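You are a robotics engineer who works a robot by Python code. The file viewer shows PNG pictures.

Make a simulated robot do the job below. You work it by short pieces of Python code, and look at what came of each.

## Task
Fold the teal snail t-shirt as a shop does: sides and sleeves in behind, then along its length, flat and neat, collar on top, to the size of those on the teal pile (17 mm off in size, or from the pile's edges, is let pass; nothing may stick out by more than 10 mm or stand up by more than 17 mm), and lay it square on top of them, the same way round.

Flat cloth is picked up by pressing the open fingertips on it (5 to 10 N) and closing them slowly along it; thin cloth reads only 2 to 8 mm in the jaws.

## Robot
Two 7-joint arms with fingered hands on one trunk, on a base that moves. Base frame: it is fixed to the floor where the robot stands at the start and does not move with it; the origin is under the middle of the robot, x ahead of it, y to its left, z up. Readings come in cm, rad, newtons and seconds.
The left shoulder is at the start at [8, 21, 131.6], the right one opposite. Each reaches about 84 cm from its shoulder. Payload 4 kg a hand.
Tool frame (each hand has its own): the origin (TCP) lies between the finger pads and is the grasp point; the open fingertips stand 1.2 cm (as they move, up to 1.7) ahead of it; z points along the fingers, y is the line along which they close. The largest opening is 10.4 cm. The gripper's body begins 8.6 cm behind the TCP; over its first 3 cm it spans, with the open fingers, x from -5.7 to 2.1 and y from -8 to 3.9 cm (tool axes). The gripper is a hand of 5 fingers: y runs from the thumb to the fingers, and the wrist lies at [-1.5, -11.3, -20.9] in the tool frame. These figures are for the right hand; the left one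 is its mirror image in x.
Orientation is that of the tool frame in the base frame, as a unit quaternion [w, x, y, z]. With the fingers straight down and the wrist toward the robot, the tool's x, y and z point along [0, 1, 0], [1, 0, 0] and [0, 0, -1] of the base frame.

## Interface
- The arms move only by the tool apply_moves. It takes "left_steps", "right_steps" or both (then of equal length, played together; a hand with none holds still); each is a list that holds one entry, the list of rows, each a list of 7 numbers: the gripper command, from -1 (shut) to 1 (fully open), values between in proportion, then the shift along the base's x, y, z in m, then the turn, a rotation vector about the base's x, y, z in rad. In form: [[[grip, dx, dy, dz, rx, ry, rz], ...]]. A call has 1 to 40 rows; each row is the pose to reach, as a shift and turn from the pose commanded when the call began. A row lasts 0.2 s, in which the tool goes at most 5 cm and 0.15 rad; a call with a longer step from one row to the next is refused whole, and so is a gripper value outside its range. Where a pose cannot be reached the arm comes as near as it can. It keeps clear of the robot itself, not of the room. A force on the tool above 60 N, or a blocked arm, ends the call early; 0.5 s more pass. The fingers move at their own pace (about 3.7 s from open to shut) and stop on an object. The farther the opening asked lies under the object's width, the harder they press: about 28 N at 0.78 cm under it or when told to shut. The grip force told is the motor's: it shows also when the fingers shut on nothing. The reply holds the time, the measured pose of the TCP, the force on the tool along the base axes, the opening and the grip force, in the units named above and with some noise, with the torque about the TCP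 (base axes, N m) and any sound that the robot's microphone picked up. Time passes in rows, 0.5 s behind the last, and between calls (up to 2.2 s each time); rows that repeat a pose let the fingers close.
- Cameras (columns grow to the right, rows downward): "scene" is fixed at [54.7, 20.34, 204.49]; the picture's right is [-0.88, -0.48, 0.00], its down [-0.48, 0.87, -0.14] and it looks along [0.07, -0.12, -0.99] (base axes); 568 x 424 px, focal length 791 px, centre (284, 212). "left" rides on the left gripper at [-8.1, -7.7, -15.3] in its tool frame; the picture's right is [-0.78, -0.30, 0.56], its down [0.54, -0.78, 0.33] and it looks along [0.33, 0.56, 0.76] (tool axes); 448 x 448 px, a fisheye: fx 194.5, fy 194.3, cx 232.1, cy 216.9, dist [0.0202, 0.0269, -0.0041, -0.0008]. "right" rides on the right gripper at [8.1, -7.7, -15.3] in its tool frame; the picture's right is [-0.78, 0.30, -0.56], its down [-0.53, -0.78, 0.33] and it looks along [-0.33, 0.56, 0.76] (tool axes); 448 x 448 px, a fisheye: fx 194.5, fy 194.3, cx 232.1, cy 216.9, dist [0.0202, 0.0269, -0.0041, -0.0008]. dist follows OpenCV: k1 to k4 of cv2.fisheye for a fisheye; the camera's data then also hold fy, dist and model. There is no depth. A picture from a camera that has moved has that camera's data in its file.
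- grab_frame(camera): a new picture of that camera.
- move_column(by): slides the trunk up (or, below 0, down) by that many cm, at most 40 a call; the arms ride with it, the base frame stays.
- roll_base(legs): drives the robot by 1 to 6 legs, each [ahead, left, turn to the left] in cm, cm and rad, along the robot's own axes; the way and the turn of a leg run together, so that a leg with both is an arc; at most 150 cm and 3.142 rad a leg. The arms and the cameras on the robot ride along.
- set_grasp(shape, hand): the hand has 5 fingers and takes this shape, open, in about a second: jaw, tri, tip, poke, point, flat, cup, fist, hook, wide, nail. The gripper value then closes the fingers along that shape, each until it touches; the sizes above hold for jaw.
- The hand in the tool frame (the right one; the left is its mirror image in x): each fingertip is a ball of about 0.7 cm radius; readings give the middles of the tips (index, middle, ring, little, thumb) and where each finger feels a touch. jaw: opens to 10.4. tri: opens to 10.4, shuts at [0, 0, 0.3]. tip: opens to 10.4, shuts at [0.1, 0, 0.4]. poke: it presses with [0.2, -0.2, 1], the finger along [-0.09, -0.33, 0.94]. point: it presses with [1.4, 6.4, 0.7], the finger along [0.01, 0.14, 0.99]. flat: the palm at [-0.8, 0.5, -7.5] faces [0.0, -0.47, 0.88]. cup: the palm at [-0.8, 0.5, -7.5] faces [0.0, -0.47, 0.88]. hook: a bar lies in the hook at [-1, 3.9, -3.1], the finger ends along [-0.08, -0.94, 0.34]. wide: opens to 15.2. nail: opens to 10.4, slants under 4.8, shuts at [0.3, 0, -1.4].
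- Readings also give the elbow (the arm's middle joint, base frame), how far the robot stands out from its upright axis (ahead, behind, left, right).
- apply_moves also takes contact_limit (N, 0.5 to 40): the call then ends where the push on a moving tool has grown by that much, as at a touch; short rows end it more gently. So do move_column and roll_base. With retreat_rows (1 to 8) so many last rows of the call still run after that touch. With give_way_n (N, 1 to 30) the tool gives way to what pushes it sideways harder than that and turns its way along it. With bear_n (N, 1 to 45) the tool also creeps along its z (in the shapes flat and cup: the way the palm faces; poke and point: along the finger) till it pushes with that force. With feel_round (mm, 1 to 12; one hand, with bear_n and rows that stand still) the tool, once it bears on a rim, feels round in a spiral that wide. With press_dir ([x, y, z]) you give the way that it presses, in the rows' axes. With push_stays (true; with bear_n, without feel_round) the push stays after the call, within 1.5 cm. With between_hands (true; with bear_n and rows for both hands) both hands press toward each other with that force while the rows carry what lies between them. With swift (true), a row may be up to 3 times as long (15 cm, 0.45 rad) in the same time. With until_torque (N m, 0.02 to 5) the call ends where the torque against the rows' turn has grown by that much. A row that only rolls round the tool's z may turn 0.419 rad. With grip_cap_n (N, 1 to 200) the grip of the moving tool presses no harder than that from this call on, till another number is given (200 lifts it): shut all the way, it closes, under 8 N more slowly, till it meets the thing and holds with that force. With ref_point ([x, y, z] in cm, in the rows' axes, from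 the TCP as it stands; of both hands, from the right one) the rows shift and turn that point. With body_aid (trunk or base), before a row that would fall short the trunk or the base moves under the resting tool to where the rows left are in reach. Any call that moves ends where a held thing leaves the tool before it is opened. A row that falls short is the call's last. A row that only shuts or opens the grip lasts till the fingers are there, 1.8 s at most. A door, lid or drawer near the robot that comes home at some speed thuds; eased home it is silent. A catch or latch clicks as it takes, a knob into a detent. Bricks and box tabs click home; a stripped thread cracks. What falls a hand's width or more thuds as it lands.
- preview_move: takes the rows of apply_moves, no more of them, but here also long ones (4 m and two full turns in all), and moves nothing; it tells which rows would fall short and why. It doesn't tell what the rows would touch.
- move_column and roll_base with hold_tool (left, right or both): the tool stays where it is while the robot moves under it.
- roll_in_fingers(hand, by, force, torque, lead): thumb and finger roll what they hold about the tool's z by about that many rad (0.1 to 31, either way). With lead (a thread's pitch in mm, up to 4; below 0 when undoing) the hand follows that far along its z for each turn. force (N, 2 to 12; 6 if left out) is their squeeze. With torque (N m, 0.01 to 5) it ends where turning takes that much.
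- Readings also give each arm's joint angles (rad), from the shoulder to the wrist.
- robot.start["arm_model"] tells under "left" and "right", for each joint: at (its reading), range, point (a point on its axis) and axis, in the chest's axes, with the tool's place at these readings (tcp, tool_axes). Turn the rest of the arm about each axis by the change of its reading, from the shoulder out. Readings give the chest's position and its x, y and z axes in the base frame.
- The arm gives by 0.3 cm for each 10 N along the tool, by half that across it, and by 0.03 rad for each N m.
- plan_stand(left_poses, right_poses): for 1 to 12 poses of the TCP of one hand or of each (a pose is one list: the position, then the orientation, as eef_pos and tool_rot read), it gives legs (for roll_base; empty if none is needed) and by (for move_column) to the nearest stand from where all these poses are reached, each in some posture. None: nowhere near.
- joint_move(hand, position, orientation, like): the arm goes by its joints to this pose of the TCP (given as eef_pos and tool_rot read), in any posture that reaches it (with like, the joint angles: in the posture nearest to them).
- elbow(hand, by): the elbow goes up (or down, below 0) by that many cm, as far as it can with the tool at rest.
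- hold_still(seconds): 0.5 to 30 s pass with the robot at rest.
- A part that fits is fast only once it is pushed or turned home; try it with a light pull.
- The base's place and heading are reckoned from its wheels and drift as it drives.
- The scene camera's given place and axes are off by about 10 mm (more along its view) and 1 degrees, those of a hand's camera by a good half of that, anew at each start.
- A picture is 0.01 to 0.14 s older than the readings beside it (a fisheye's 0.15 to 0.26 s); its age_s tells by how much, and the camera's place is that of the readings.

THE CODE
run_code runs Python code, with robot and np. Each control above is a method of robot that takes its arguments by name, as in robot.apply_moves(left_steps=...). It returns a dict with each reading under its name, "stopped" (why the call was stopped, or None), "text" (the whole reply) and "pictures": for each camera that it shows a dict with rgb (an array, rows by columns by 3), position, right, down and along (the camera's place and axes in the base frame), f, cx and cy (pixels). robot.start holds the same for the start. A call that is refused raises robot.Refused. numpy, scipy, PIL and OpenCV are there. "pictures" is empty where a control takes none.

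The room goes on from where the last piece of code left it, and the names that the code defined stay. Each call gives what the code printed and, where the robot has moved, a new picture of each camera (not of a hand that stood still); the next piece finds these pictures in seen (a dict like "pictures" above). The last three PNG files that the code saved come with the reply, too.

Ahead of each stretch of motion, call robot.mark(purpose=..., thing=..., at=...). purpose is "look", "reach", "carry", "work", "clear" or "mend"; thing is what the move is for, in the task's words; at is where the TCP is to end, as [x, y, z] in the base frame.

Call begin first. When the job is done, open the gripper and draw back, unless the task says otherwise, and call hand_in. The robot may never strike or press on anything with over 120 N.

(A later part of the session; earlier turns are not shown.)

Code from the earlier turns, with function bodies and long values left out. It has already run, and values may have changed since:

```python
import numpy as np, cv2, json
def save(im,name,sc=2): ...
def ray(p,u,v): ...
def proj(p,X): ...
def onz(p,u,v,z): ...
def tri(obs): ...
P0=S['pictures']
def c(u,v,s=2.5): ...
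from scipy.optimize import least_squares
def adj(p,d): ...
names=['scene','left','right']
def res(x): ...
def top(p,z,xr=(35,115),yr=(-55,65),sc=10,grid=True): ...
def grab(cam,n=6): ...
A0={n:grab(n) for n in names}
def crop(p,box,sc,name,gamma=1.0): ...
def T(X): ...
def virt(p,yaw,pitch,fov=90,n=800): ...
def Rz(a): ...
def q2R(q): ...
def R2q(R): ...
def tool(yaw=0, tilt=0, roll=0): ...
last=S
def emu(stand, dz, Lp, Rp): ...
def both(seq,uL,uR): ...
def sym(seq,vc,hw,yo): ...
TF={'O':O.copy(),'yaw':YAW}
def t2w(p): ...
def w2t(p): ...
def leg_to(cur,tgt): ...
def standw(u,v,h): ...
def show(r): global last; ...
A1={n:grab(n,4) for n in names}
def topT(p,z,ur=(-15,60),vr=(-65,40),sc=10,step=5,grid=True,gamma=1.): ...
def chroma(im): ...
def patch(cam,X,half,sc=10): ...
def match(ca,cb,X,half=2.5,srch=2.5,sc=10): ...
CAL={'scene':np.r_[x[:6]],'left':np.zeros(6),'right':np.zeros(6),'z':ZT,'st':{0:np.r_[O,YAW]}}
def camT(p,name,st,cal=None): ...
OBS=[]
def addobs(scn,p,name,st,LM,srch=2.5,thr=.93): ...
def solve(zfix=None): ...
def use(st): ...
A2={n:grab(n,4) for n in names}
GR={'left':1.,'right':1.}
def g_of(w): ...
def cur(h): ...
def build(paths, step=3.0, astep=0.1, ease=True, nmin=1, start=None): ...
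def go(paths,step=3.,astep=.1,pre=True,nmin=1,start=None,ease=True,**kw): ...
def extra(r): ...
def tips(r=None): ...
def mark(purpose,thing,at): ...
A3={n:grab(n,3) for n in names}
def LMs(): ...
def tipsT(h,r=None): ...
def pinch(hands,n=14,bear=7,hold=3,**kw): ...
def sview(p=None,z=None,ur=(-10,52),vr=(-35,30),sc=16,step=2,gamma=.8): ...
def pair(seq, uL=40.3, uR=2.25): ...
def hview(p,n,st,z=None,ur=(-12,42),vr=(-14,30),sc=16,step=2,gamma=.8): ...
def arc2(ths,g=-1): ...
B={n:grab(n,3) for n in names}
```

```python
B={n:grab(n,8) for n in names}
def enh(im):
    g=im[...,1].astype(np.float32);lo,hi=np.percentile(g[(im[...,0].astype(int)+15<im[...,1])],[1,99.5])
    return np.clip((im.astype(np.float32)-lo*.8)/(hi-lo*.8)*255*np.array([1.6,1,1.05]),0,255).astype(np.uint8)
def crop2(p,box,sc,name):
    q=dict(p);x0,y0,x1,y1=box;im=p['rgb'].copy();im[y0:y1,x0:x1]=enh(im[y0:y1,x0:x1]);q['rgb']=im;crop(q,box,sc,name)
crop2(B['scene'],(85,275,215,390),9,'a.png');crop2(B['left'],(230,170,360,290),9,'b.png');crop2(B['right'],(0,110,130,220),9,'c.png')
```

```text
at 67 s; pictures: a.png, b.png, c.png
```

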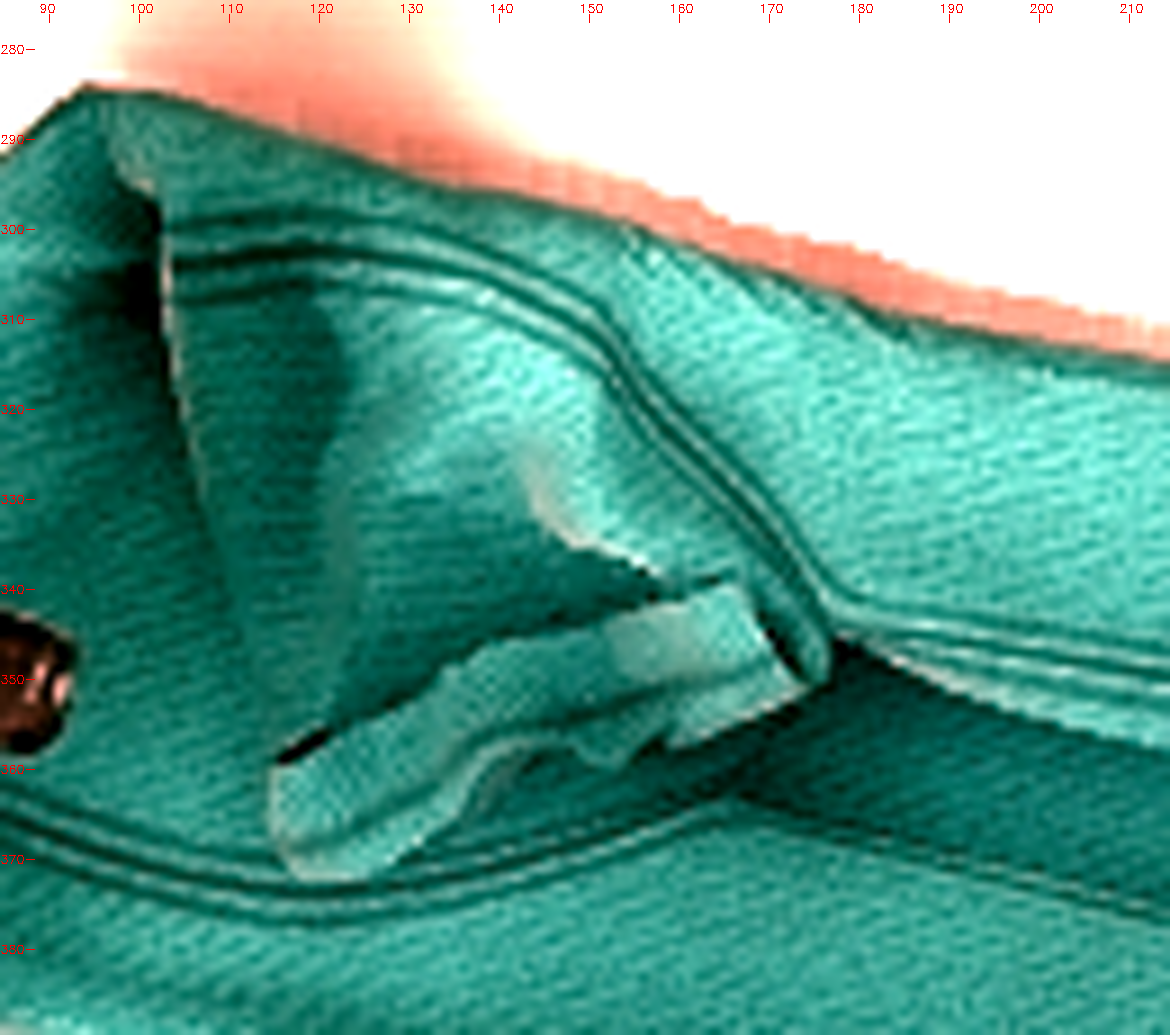

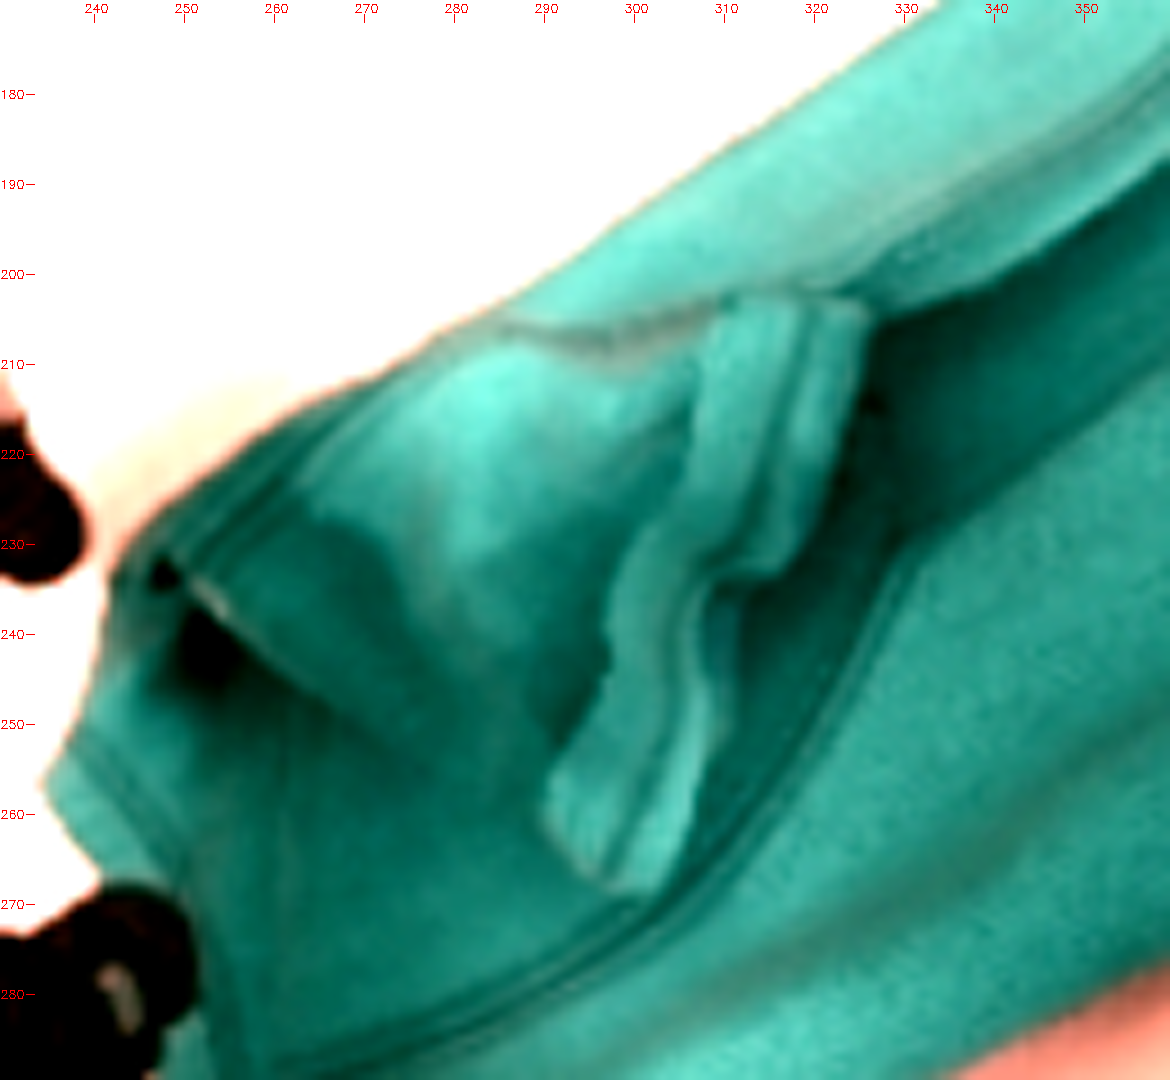

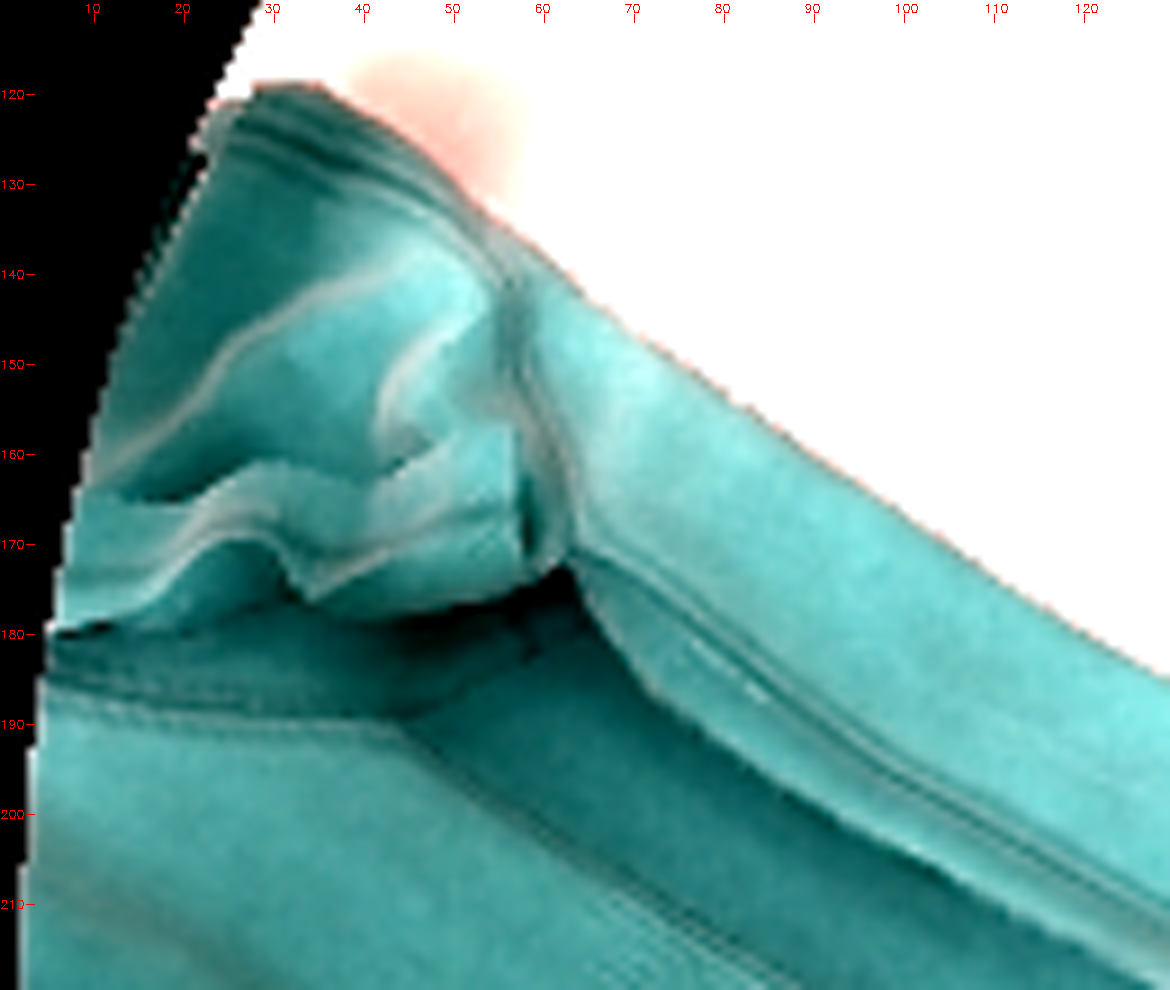

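```python
cs=camT(B['scene'],'scene',0);cl=camT(B['left'],'left',2);cr=camT(B['right'],'right',2)
for nm,o in {'cuff bot':[(cs,166.5,339.5),(cl,310,202),(cr,56.5,156.5)],'cuff top':[(cs,114.5,360),(cl,290,257)],'cuff mid':[(cs,139,346),(cl,301,229),(cr,30,160.5)],
 'stitch bot':[(cs,170,348.5),(cl,320,203),(cr,57,165.5)],'stitch top':[(cs,116,368.5),(cl,297,267)],
 'armpit':[(cs,177,344),(cr,63,171)],'sh seam':[(cs,103,304),(cl,250,233)],'pit1':[(cs,166,363),(cl,329,231),(cr,44,190)],'seam mid':[(cs,151,313),(cl,283,206),(cr,56,142)]}.items():
    X,e=tri(o);print(nm,np.round(X,1),e)
```

```text
cuff bot [18.9 10.1 84.5] [array([ 0.6, -0.2]), array([-0.1, -0. ]), array([-0.6, -0. ])]
cuff top [25.6 15.2 83.1] [array([1.6, 0.4]), array([-1.5,  0.7])]
cuff mid [22.5 12.2 83.1] [array([2.6, 0.9]), array([-2.1,  1.4]), array([ 0. , -0.6])]
stitch bot [17.9 11.2 84.5] [array([ 1.8, -0.3]), array([-0.4,  0.4]), array([-1.3, -0.4])]
stitch top [25.4 16.4 81.5] [array([0.7, 0.2]), array([-0.6,  0.3])]
armpit [17.4 10.4 82.8] [array([ 0.7, -0.3]), array([-0.7, -0.1])]
sh seam [30.   7.7 83. ] [array([0.4, 0. ]), array([-0.3,  0.2])]
pit1 [18.6 13.6 80.5] [array([ 0.1, -0.6]), array([ 0.3, -0.4]), array([-0.8,  0.3])]
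seam mid [22.6  6.9 82.9] [array([ 0.3, -1. ]), array([1.7, 0.4]), array([-0.9, -1.3])]
at 67 s; pictures: none, as the robot has not moved
```

```python
def sweep(h,anchor,yaw,w0,w1,z0,n=20,bear=5,tilt=0,fd=0.,via=None):
    R=tool(yaw,tilt);y=np.array([np.cos(np.radians(yaw)),np.sin(np.radians(yaw)),0])
    p0=np.r_[anchor,0]-y*(w0/2+.7)
    way=([] if via is None else via)+[(p0+[0,0,z0+4.5],R,g_of(w0))]
    if go({h:way},step=2.) is None: return
    go({h:[(p0+[0,0,z0],R,g_of(w0))]},step=.9,pre=False)
    r=robot.apply_moves(**{h+'_steps':[[[GR[h],0,0,0,0,0,0]]*3]},bear_n=bear);show(r)
    d=Rz(TF['yaw'])@(-y)*((w1-w0)/2-fd)/100
    rows=[[g_of(w0+(w1-w0)*s),*map(float,d*s),0,0,0] for s in list(np.arange(1,n+1)/n)+[1]]
    r=robot.apply_moves(**{h+'_steps':[rows]},bear_n=bear);GR[h]=g_of(w1);show(r);extra(r)
mark('work','teal snail t-shirt: smooth the second sleeve flat',[23,12,81.8])
sweep('left',(25.0,7.2),-66,1.5,10.2,82.2)
B={n:grab(n,2) for n in names}
crop(B['left'],(150,130,400,380),4,'l.png');crop(B['right'],(0,60,230,290),4,'r.png',.8)
```

```text
t 68.9 stopped: None base [58.06, 74.82, -1.373] chest z 119.53
left [24.4   8.44 86.64] open 1.83 grip 11.3 F [-1.1, 0.3, 0.0] elbow [38. 39. 92.]
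right [-5.94 13.96 93.99] open 3.45 grip 0.1 F [-0.1, 2.1, 0.6] elbow [ 5. 45. 92.]
  > left joints allow a turn about the tool's z of: [4.014, -2.443]
t 70.6 stopped: None base [58.06, 74.82, -1.373] chest z 119.54
left [24.38  8.53 82.24] open 1.47 grip 0.1 F [-0.6, 0.1, 0.5] elbow [38. 42. 91.]
right [-5.94 13.97 93.99] open 3.45 grip 0.2 F [-0.1, 2.1, 0.7] elbow [ 5. 45. 92.]
  > left joints allow a turn about the tool's z of: [3.84, -2.269]
t 71.6 stopped: None base [58.07, 74.82, -1.373] chest z 119.55
left [24.41  8.5  81.86] open 1.38 grip 0.0 F [0.3, -0.8, 4.9] elbow [38. 42. 91.]
right [-5.93 14.01 94.02] open 3.45 grip 0.0 F [0.0, 2.1, 0.7] elbow [ 5. 45. 92.]
t 76.3 stopped: None base [58.06, 74.82, -1.373] chest z 119.54
left [22.6  12.55 81.39] open 9.63 grip 0.1 F [-1.0, -2.4, 3.0] elbow [38. 44. 91.]
right [-5.96 13.99 94.01] open 3.45 grip 0.0 F [0.0, 2.1, 0.6] elbow [ 5. 45. 92.]
  > left joints allow a turn about the tool's z of: [4.189, -2.443]
at 77 s; pictures: scene, left, l.png, r.png
```

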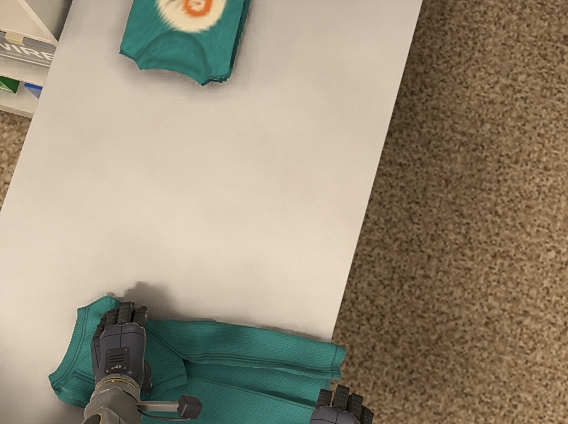

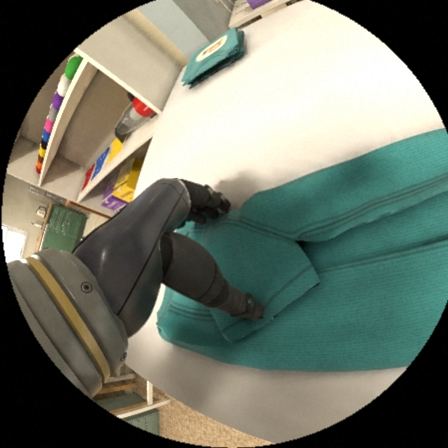

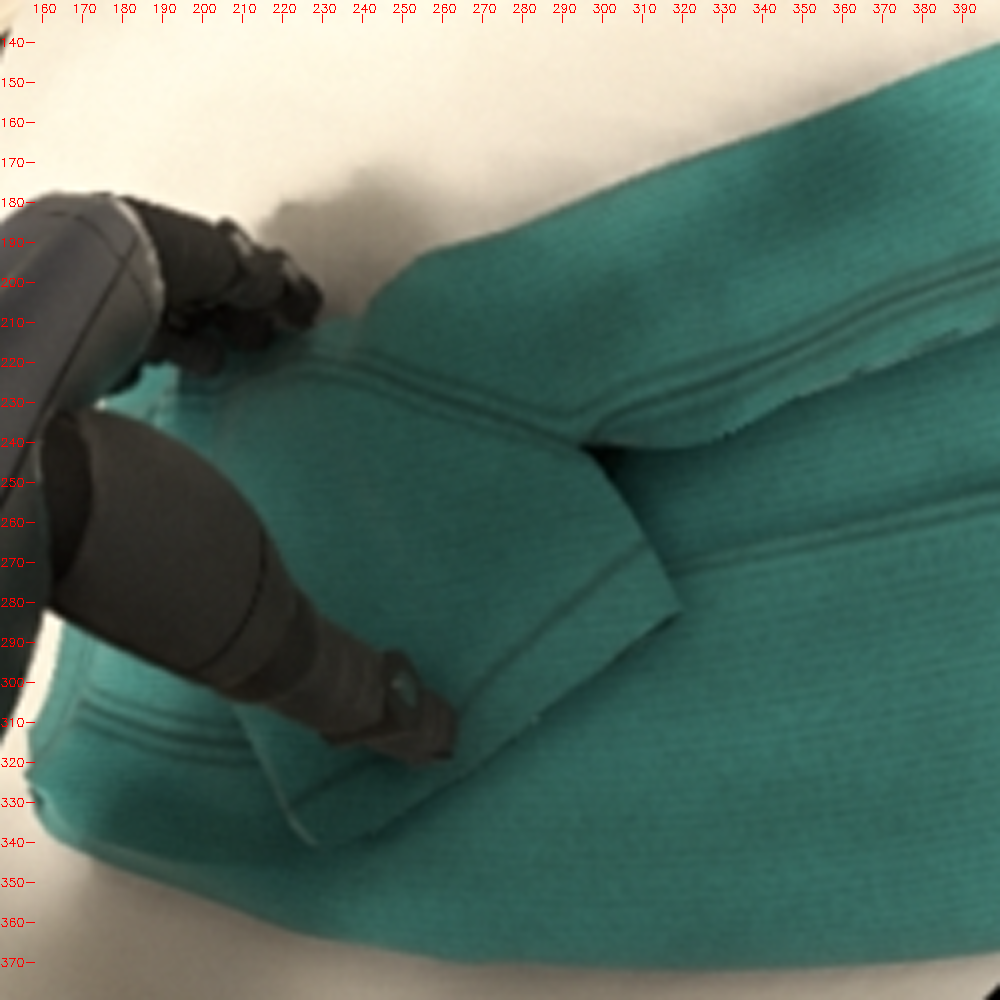

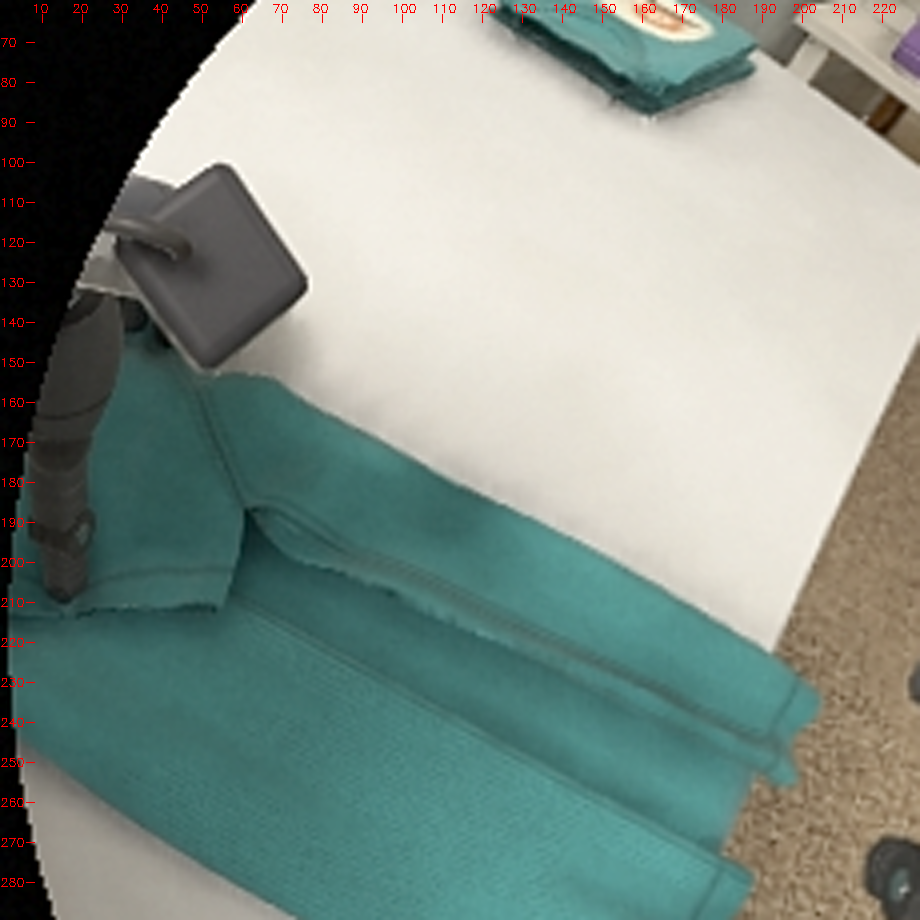

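```python
mark('clear','teal snail t-shirt, second sleeve',[34,18,98])
go({'left':[((22.6,12.6,85),tool(-66,0),GR['left']),((34,21,99),tool(-90,0),g_of(4))]},step=2.2)
B={n:grab(n,4) for n in names}
save(np.hstack([sview(B['scene'],CAL['z']+.5,(-12,42),(-2,30),20),hview(B['left'],'left',2,CAL['z']+.5,(-12,42),(-2,30),20)]),'a.png',1);save(B['left']['rgb'],'l.png',2.4);save(B['right']['rgb'],'r.png',2.4)
```

```text
t 80.5 stopped: None base [58.06, 74.82, -1.373] chest z 119.62
left [33.98 20.92 98.86] open 3.9 grip 0.1 F [-2.0, -2.0, -1.6] elbow [27. 44. 93.]
right [-5.97 13.98 94.  ] open 3.45 grip 0.2 F [-0.4, 1.5, 0.4] elbow [ 5. 45. 92.]
  > left joints allow a turn about the tool's z of: [2.094, -3.665]
at 81 s; pictures: scene, left, a.png, l.png, r.png
```

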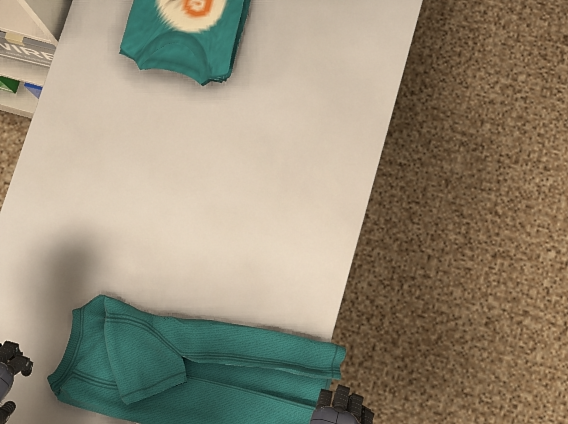

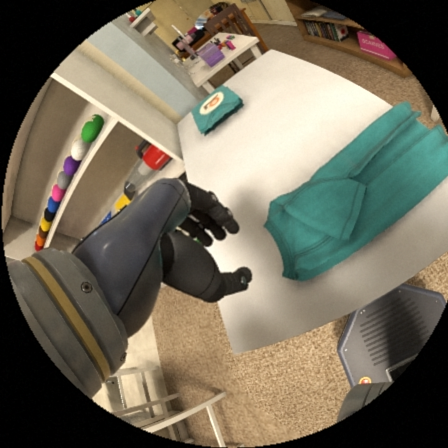

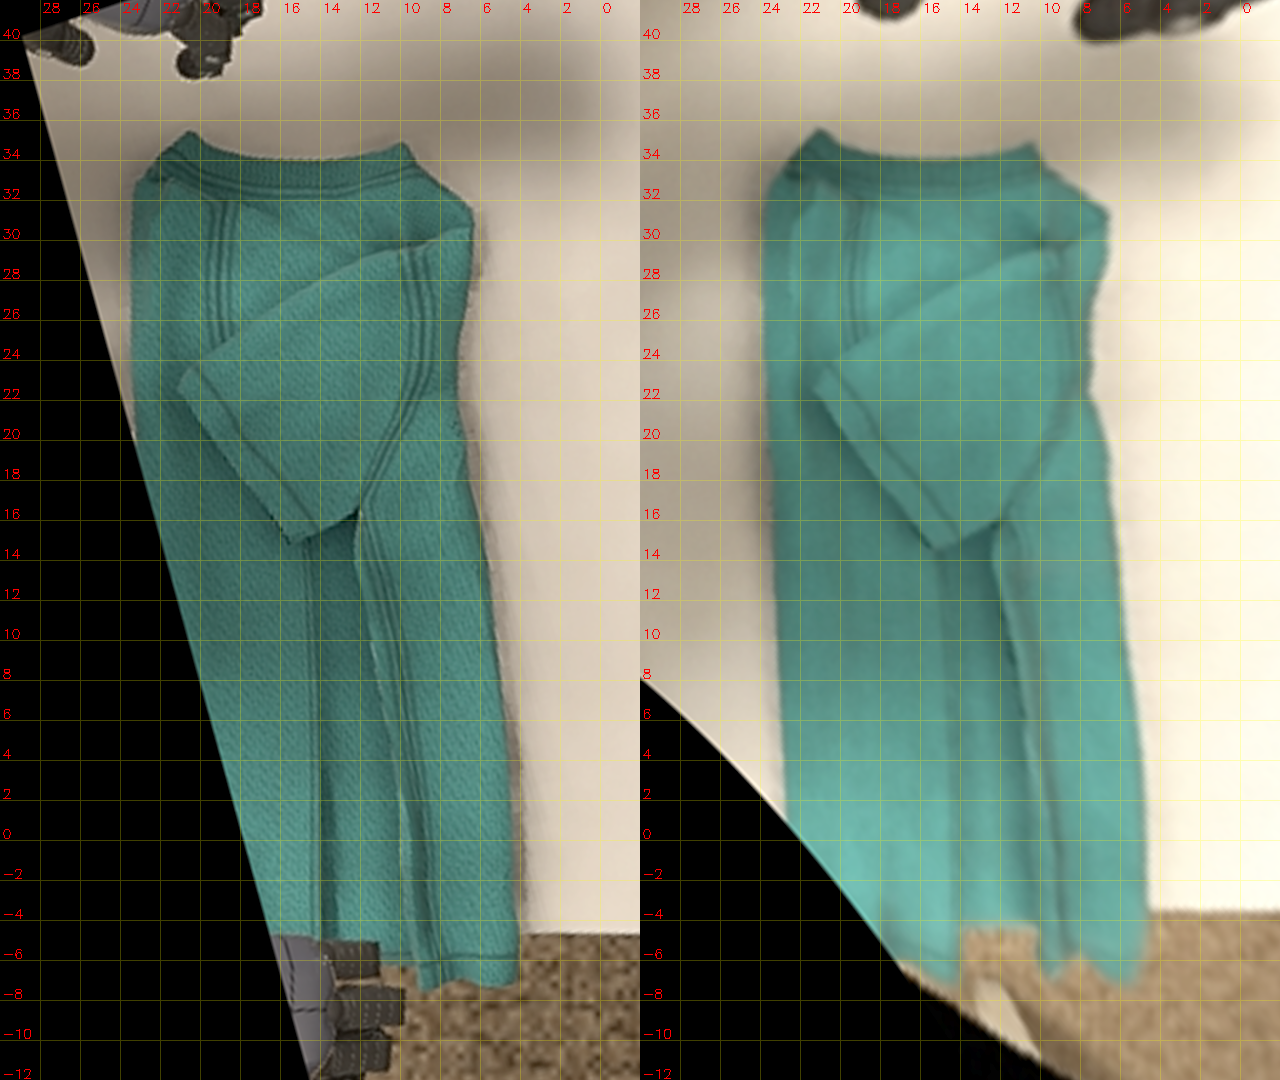

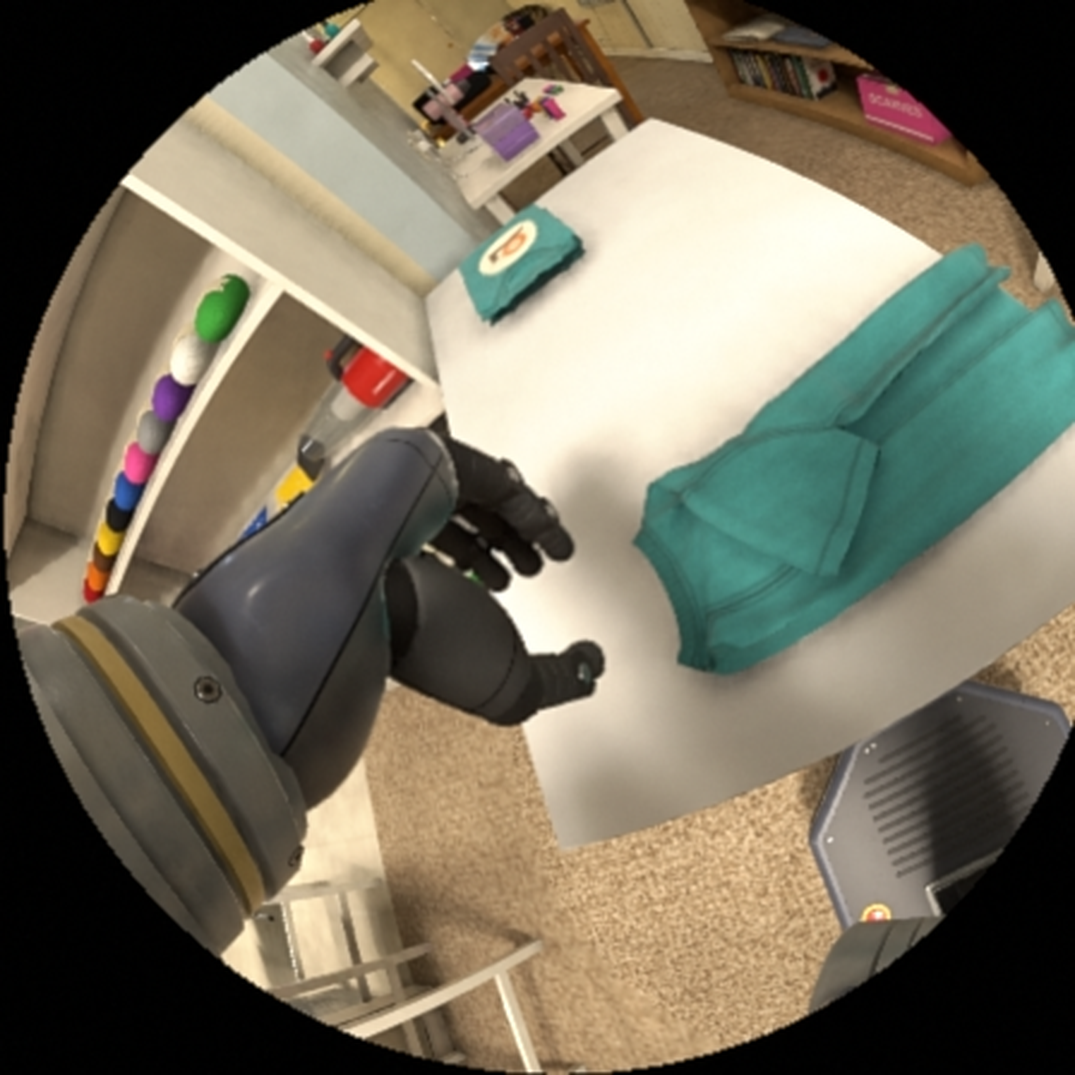

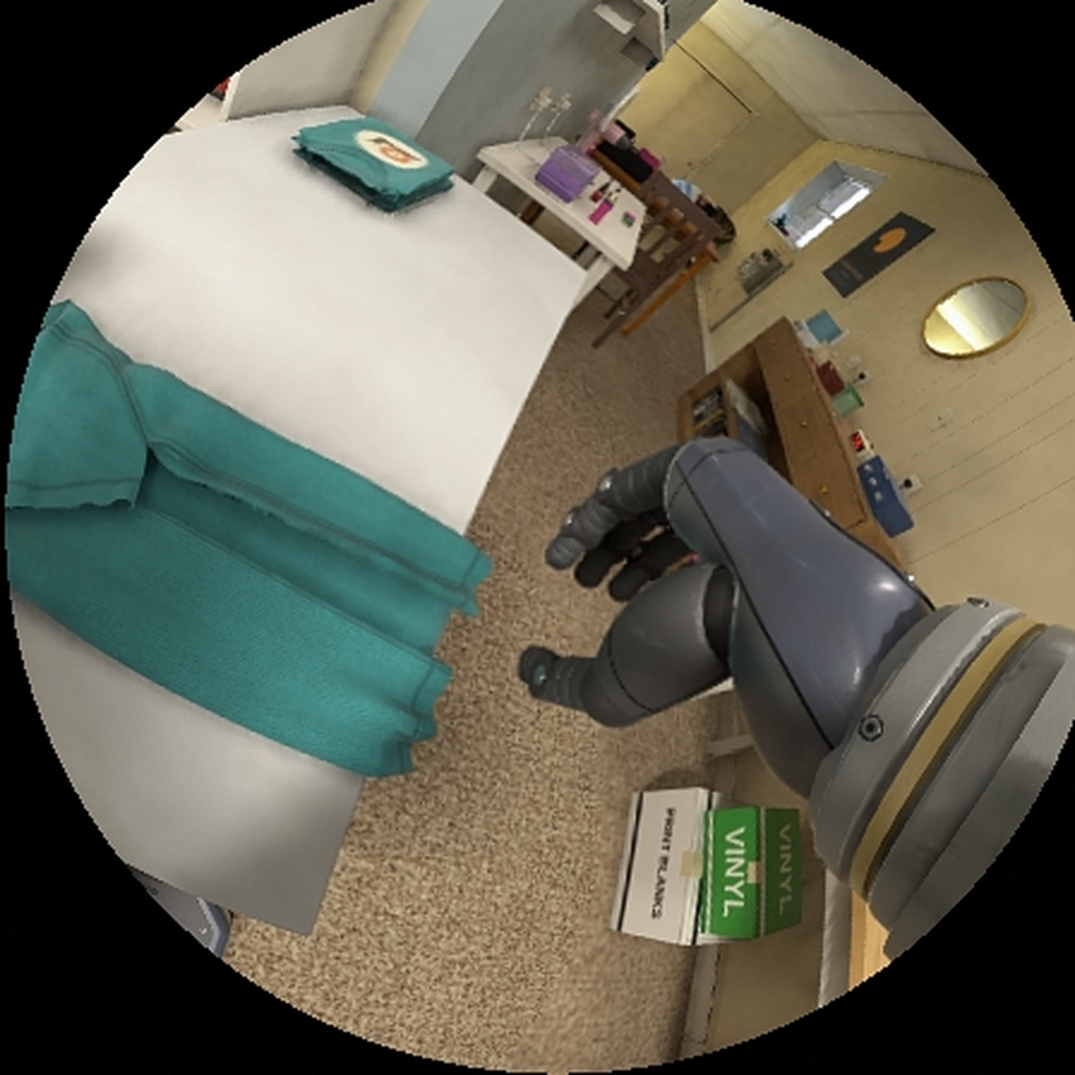

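```python
r1=camT(A1['right'],'right',1);l1=camT(A1['left'],'left',1);r2=camT(A2['right'],'right',2);l2=camT(A2['left'],'left',2);r0=camT(A0['right'],'right',0);l0=camT(A0['left'],'left',0)
crop(A1['right'],(190,40,330,190),7,'a.png');crop(A2['right'],(170,20,310,160),7,'b.png');crop(A0['right'],(230,130,400,320),6,'c.png')
```

```text
at 81 s; pictures: a.png, b.png, c.png
```

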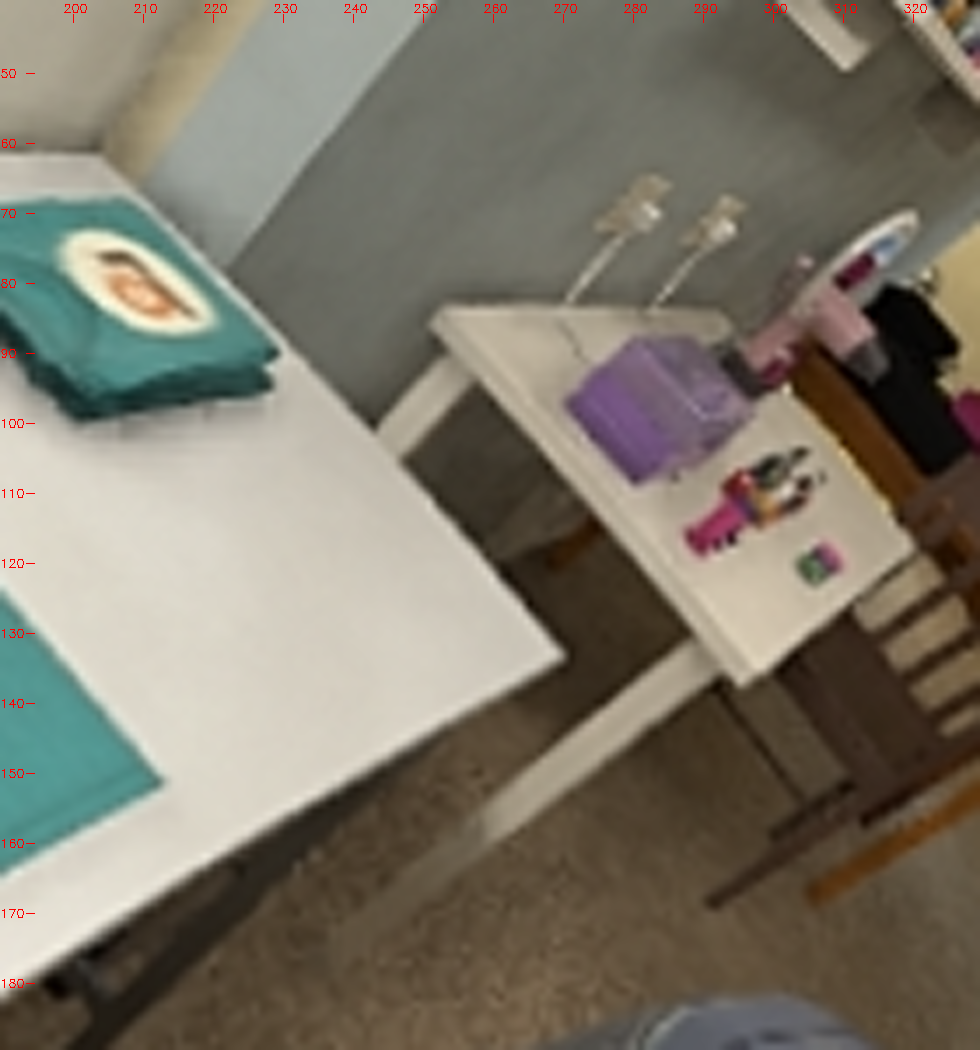

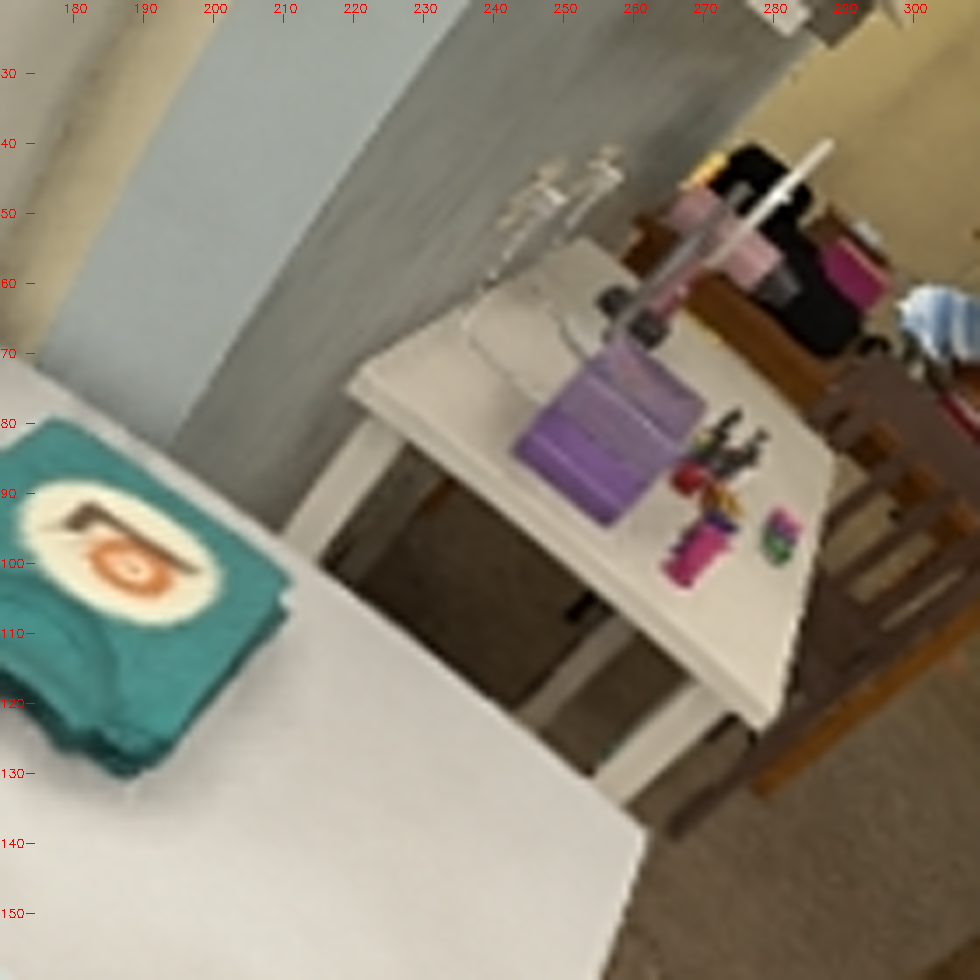

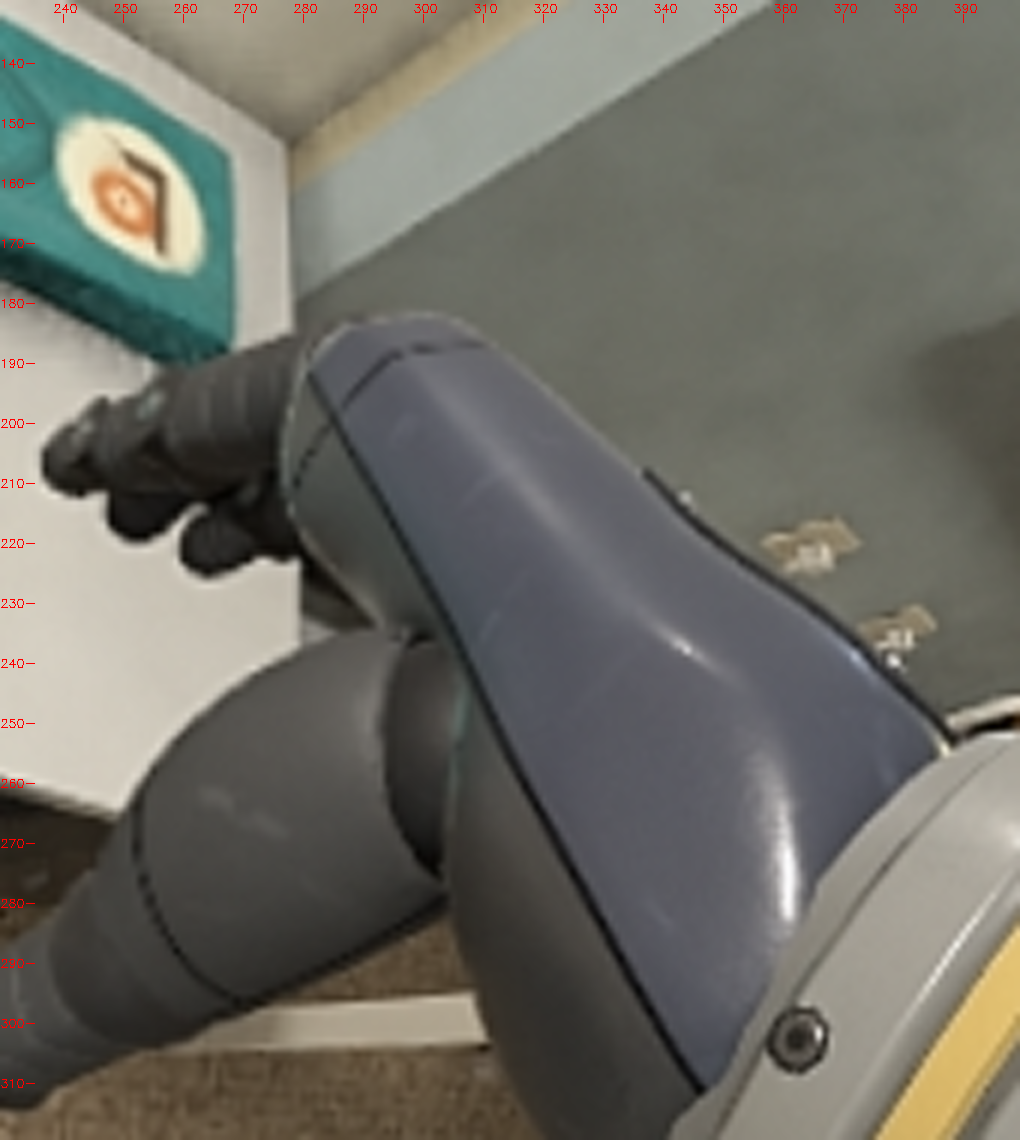

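```python
for nm,o in {'small tab back corner':[(r1,251,85.5),(r2,219.5,74.5)],'small tab front':[(r1,296.5,136.5),(r2,279,123)],'far front':[(r1,320.5,118),(r2,289,86)],'plug1':[(r1,282,70),(r2,248,48),(r0,365,222.5)],'plug2':[(r1,293,72.5),(r2,256.5,44.5),(r0,379,236)],'table NR':[(r1,270.5,133.5),(r2,262,138.5)]}.items():
    X,e=tri(o);print(nm,np.round(X,1),e)
def vline(obs):
    A=[];b=[]
    for cam,u,v in obs:
        d=ray(cam,u,v)[:2];n=np.array([-d[1],d[0]])/np.linalg.norm(d);A.append(n);b.append(n@cam['position'][:2])
    s=np.linalg.lstsq(np.array(A),np.array(b),rcond=None)[0];return np.round(s,1),np.round(np.array(A)@s-b,1)
print('blue/grey',vline([(r1,222,78),(r1,249,42),(r2,194,83),(r2,235,20),(r0,279,180),(r0,357,130)]))
print('beige/blue',vline([(r1,210,65),(r1,224,41),(r2,174.5,72),(r2,201,20),(r0,279,161),(r0,325,130)]))
```

```text
small tab back corner [  34.5 -103.5   73.4] [array([ 0.1, -0. ]), array([-0.,  0.])]
small tab front [ -15.3 -102.2   74.7] [array([-0.2,  0.1]), array([ 0.2, -0.1])]
far front [ -16.2 -196.8   76.6] [array([-0.5,  0.3]), array([ 0.5, -0.4])]
plug1 [  33.2 -128.3   92.6] [array([-0.5,  0.2]), array([0.1, 0.4]), array([ 0.9, -0.3])]
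plug2 [  33.3 -160.3   92.4] [array([-0.4,  0.1]), array([-0.1,  0.4]), array([ 0.8, -0.2])]
table NR [ -5.1 -62.   79.1] [array([-0.2,  0.1]), array([ 0.2, -0.1])]
blue/grey (array([ 36.2, -62.4]), array([ 0.2, -0.2,  0.2, -0.3,  0.1, -0.1]))
beige/blue (array([ 47.4, -62.5]), array([ 0.3, -0.9,  0.6, -0.2, -0.1,  0.4]))
at 81 s; pictures: none, as the robot has not moved
```

```python
S2=grab('scene',4)
mark('reach','teal snail t-shirt, hem corners',[-6,13,80])
p0=np.array(last['robot x, y, heading']);p1=standw(-32,68,-55);p2=standw(-54,13,0)
lg=[leg_to(p0,p1),leg_to(p1,p2)];print(lg)
r_=robot.roll_base(legs=lg);show(r_);extra(r_);print(p2)
```

```text
[[-23.088493945489784, -45.93189340227946, 0.6090868890504433], [6.1139898289098245, -61.26952974332674, 0.9599310885968813]]
t 86.5 stopped: None base [-2.74, 16.42, 0.212] chest z 119.62
left [-14.48  31.21  98.88] open 4.11 grip 0.1 F [1.7, -0.5, 0.5] elbow [-37.  24.  93.]
right [-6.66 -8.62 93.93] open 3.45 grip 0.0 F [-1.0, -0.2, 0.5] elbow [-38.   2.  92.]
  > cut short: leg 2
[-3.39014935 14.73826266  0.19601798]
at 86 s; pictures: scene, right, left
```

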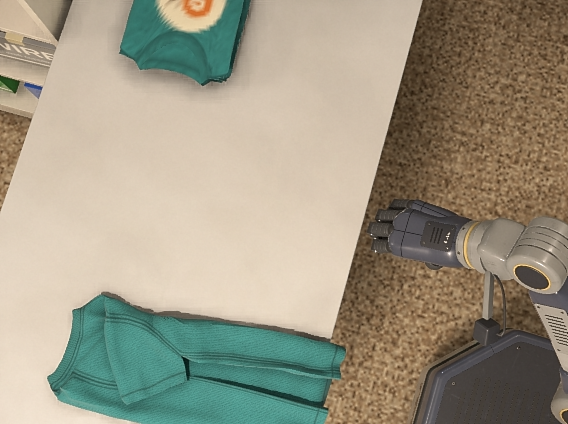

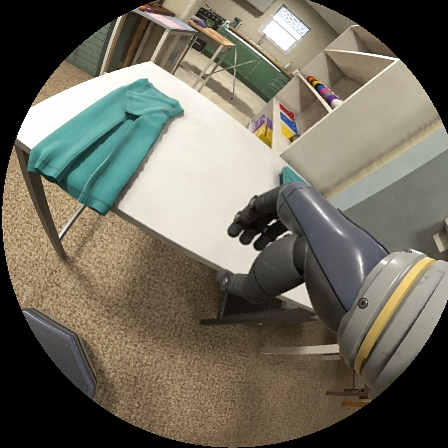

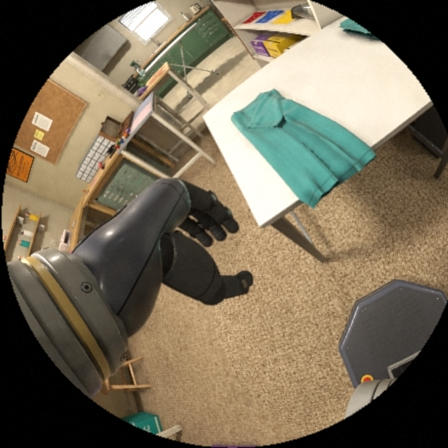

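```python
A5={n:grab(n,4) for n in names}
from scipy.ndimage import map_coordinates,gaussian_filter1d
TAB=dict(z=80.15,r=np.array([-4.7,50.6,-60.5,31.5,-0.005]))  # u0,u1,v0,v1,yaw
def edge_pts(cam,srch=2.,step=2.):
    u0,u1,v0,v1,a=TAB['r'];M=Rz(a);out=[]
    im=cam['rgb'].astype(float);mn=im.min(-1);mx=im.max(-1);H,W=mn.shape
    for e,(pts_,n) in enumerate([([(u0,v) for v in np.arange(v0+3,v1-2,step)],(-1,0)),([(u1,v) for v in np.arange(-26,v1-2,step)],(1,0)),([(u,v0) for u in np.arange(u0+3,30,step)],(0,-1)),([(u,v1) for u in np.arange(u0+3,u1-2,step)],(0,1))]):
        for p in pts_:
            s=np.arange(-srch-1.5,srch+1.5,.05)
            X=(np.array([*p,TAB['z']])+s[:,None]*np.array([*n,0]))@M.T;uv=proj(cam,X)
            if (uv<3).any() or (uv[:,0]>W-4).any() or (uv[:,1]>H-4).any(): continue
            if cam.get('model')=='fisheye' and (np.hypot(*(uv-[224,224]).T)>212).any(): continue
            ppc=np.linalg.norm(uv[-1]-uv[0])/(s[-1]-s[0])
            if ppc<1.3: continue
            f=map_coordinates(mn,uv.T[::-1],order=1);g=map_coordinates(mx,uv.T[::-1],order=1)
            ins=np.median(f[:15])
            if ins<110 or np.median(g[:15]-f[:15])>.25*ins: continue
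            d=-np.gradient(gaussian_filter1d(f,max(1,.5/ppc/.05)))/.05/ppc
            k=np.where((d>.09*ins)&(np.r_[d[1:],0]<=d))[0]
            if len(k)==0 or abs(s[k[0]])>srch: continue
            k=k[0]
            if (g-f)[min(k+int(2/ppc/.05),len(s)-1)]>30 and map_coordinates(im[...,1]-im[...,0],uv[[min(k+int(2/ppc/.05),len(s)-1)]].T[::-1],order=1)[0]>15: continue
            out.append((e,uv[k],ppc))
    return out
EOB=[]
def addedges(p,name,st,srch=1.5):
    e=edge_pts(camT(p,name,st),srch);EOB.append((p,name,st,e));return len(e)
def rays(p,uv):
    x=(uv[:,0]-p['cx'])/p['f'];y=(uv[:,1]-p['cy'])/p.get('fy',p['f'])
    if p.get('model')=='fisheye':
        td=np.hypot(x,y);th=td.copy();k=p['dist']
        for _ in range(8): th-=(th*(1+k[0]*th**2+k[1]*th**4+k[2]*th**6+k[3]*th**8)-td)/(1+3*k[0]*th**2+5*k[1]*th**4+7*k[2]*th**6+9*k[3]*th**8)
        s=np.sin(th)/td;d=np.c_[x*s,y*s,np.cos(th)]
    else: d=np.c_[x,y,np.ones(len(x))]
    return d@np.array([p['right'],p['down'],p['along']])
def onzN(p,uv,z):
    d=rays(p,uv);return p['position']+d*((z-p['position'][2])/d[:,2])[:,None]
def solve2(free=None):
    sts=[k for k in CAL['st'] if k!=0] if free is None else free
    grp={}
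    for scn,a,p,name,st,b in OBS: grp.setdefault(id(p),[p,name,st,[],[]]);grp[id(p)][3].append(a);grp[id(p)][4].append(b)
    def unpack(y):
        cal={'scene':y[:6],'left':y[6:12],'right':y[12:18],'z':CAL['z'],'st':dict(CAL['st'])}
        for i,k in enumerate(sts):cal['st'][k]=y[23+3*i:26+3*i]
        return cal,y[18:23]
    y0=np.r_[CAL['scene'],CAL['left'],CAL['right'],TAB['r'],np.array([CAL['st'][k] for k in sts]).ravel()]
    def f(y,sep=False):
        cal,tr=unpack(y);cs=camT(P0['scene'],'scene',0,cal);r1=[];r2=[]
        if free is None:
            for p,name,st,a,b in grp.values(): r1.append(((proj(camT(p,name,st,cal),onzN(cs,np.array(a),cal['z']))-np.array(b))/.4).ravel())
        for p,name,st,e in EOB:
            if not e or (free is not None and st not in free): continue
            X=onzN(camT(p,name,st,cal),np.array([q[1] for q in e]),TAB['z'])@Rz(tr[4]);ids=np.array([q[0] for q in e])
            r2.append((np.where(ids<2,X[:,0],X[:,1])-tr[ids])*np.array([q[2] for q in e])/.8)
        if sep: return r1,r2
        return np.concatenate(r1+r2+[y[:3]/.8,y[3:6]/.015,y[6:9]/.4,y[9:12]/.008,y[12:15]/.4,y[15:18]/.008])
    if free is None: y=least_squares(f,y0,loss='cauchy',x_scale='jac').x
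    else: y=np.r_[y0[:23],least_squares(lambda q:f(np.r_[y0[:23],q]),y0[23:],loss='cauchy',x_scale='jac').x]
    cal,tr=unpack(y);CAL.update(cal);TAB['r']=tr;r1,r2=f(y,True)
    print('edges med px',[round(float(np.median(abs(a))*.8),2) for a in r2],'pts',[round(float(np.median(abs(a))*.4),2) for a in r1]);print('table',np.round(tr,3),{k:np.round(CAL['st'][k],3) for k in sts})
CAL['st'][3]=CAL['st'][2].copy()
for sr in(5,1.5):
    EOB.clear();print([addedges(A5[n],n,3,sr) for n in('left','right')]);solve2([3])
EOB.clear()
print(addedges(S2,'scene',0),[addedges(A[n],n,st) for A,st in((A0,0),(A1,1),(A2,2),(A3,2),(B,2),(A5,3)) for n in('left','right')])
solve2();print({k:np.round(CAL[k],3) for k in names})
use(3);show(last);print(w2t([*last['robot x, y, heading'][:2],0]),np.degrees(last['robot x, y, heading'][2]-TF['yaw']))
z=CAL['z']+.5
save(np.hstack([sview(A5['scene'],z,(-12,42),(-2,34),14),hview(A5['left'],'left',3,z,(-12,42),(-2,34),14),hview(A5['right'],'right',3,z,(-12,42),(-2,34),14)]),'a.png',1)
crop2(A5['left'],(280,130,390,220),10,'b.png');crop2(A5['right'],(15,130,135,230),10,'c.png')
```

```text
[27, 27]
edges med px [1.85, 2.16] pts []
table [-4.70e+00  5.06e+01 -6.05e+01  3.15e+01 -5.00e-03] {3: array([54.034, 16.585,  0.236])}
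[43, 36]
edges med px [0.25, 0.39] pts []
table [-4.70e+00  5.06e+01 -6.05e+01  3.15e+01 -5.00e-03] {3: array([54.586, 15.434,  0.244])}
34 [48, 62, 84, 72, 43, 64, 8, 26, 42, 34, 44, 37]
edges med px [0.49, 1.1, 0.43, 0.64, 0.45, 0.75, 0.63, 0.63, 1.18, 1.92, 0.32, 0.22, 0.5] pts [0.32, 0.25, 0.23, 0.24, 0.2, 0.14, 0.21, 0.27, 0.19, 0.28]
table [-4.7000e+00  5.0600e+01 -5.9807e+01  3.1500e+01 -5.0000e-03] {1: array([53.414, 12.056,  0.206]), 2: array([52.108, 12.505,  0.196]), 3: array([54.586, 15.434,  0.244])}
{'scene': array([ 0.923,  0.047, -1.355, -0.014, -0.019, -0.007]), 'left': array([ 0.169, -0.139,  0.161, -0.003, -0.003,  0.003]), 'right': array([-0.04 ,  0.077, -0.433, -0.002,  0.011,  0.011])}
t 86.5 stopped: None base [-2.74, 16.42, 0.212] chest z 119.62
left [-16.07  29.63  98.88] open 4.11 grip 0.1 F [1.7, -0.5, 0.5] elbow [-39.  23.  93.]
right [-10.18 -10.53  93.93] open 3.45 grip 0.0 F [-1.0, -0.2, 0.5] elbow [-41.   2.  92.]
[-55.38668012  14.81583339   0.        ] -1.8438819468563457
at 86 s; pictures: a.png, b.png, c.png
```

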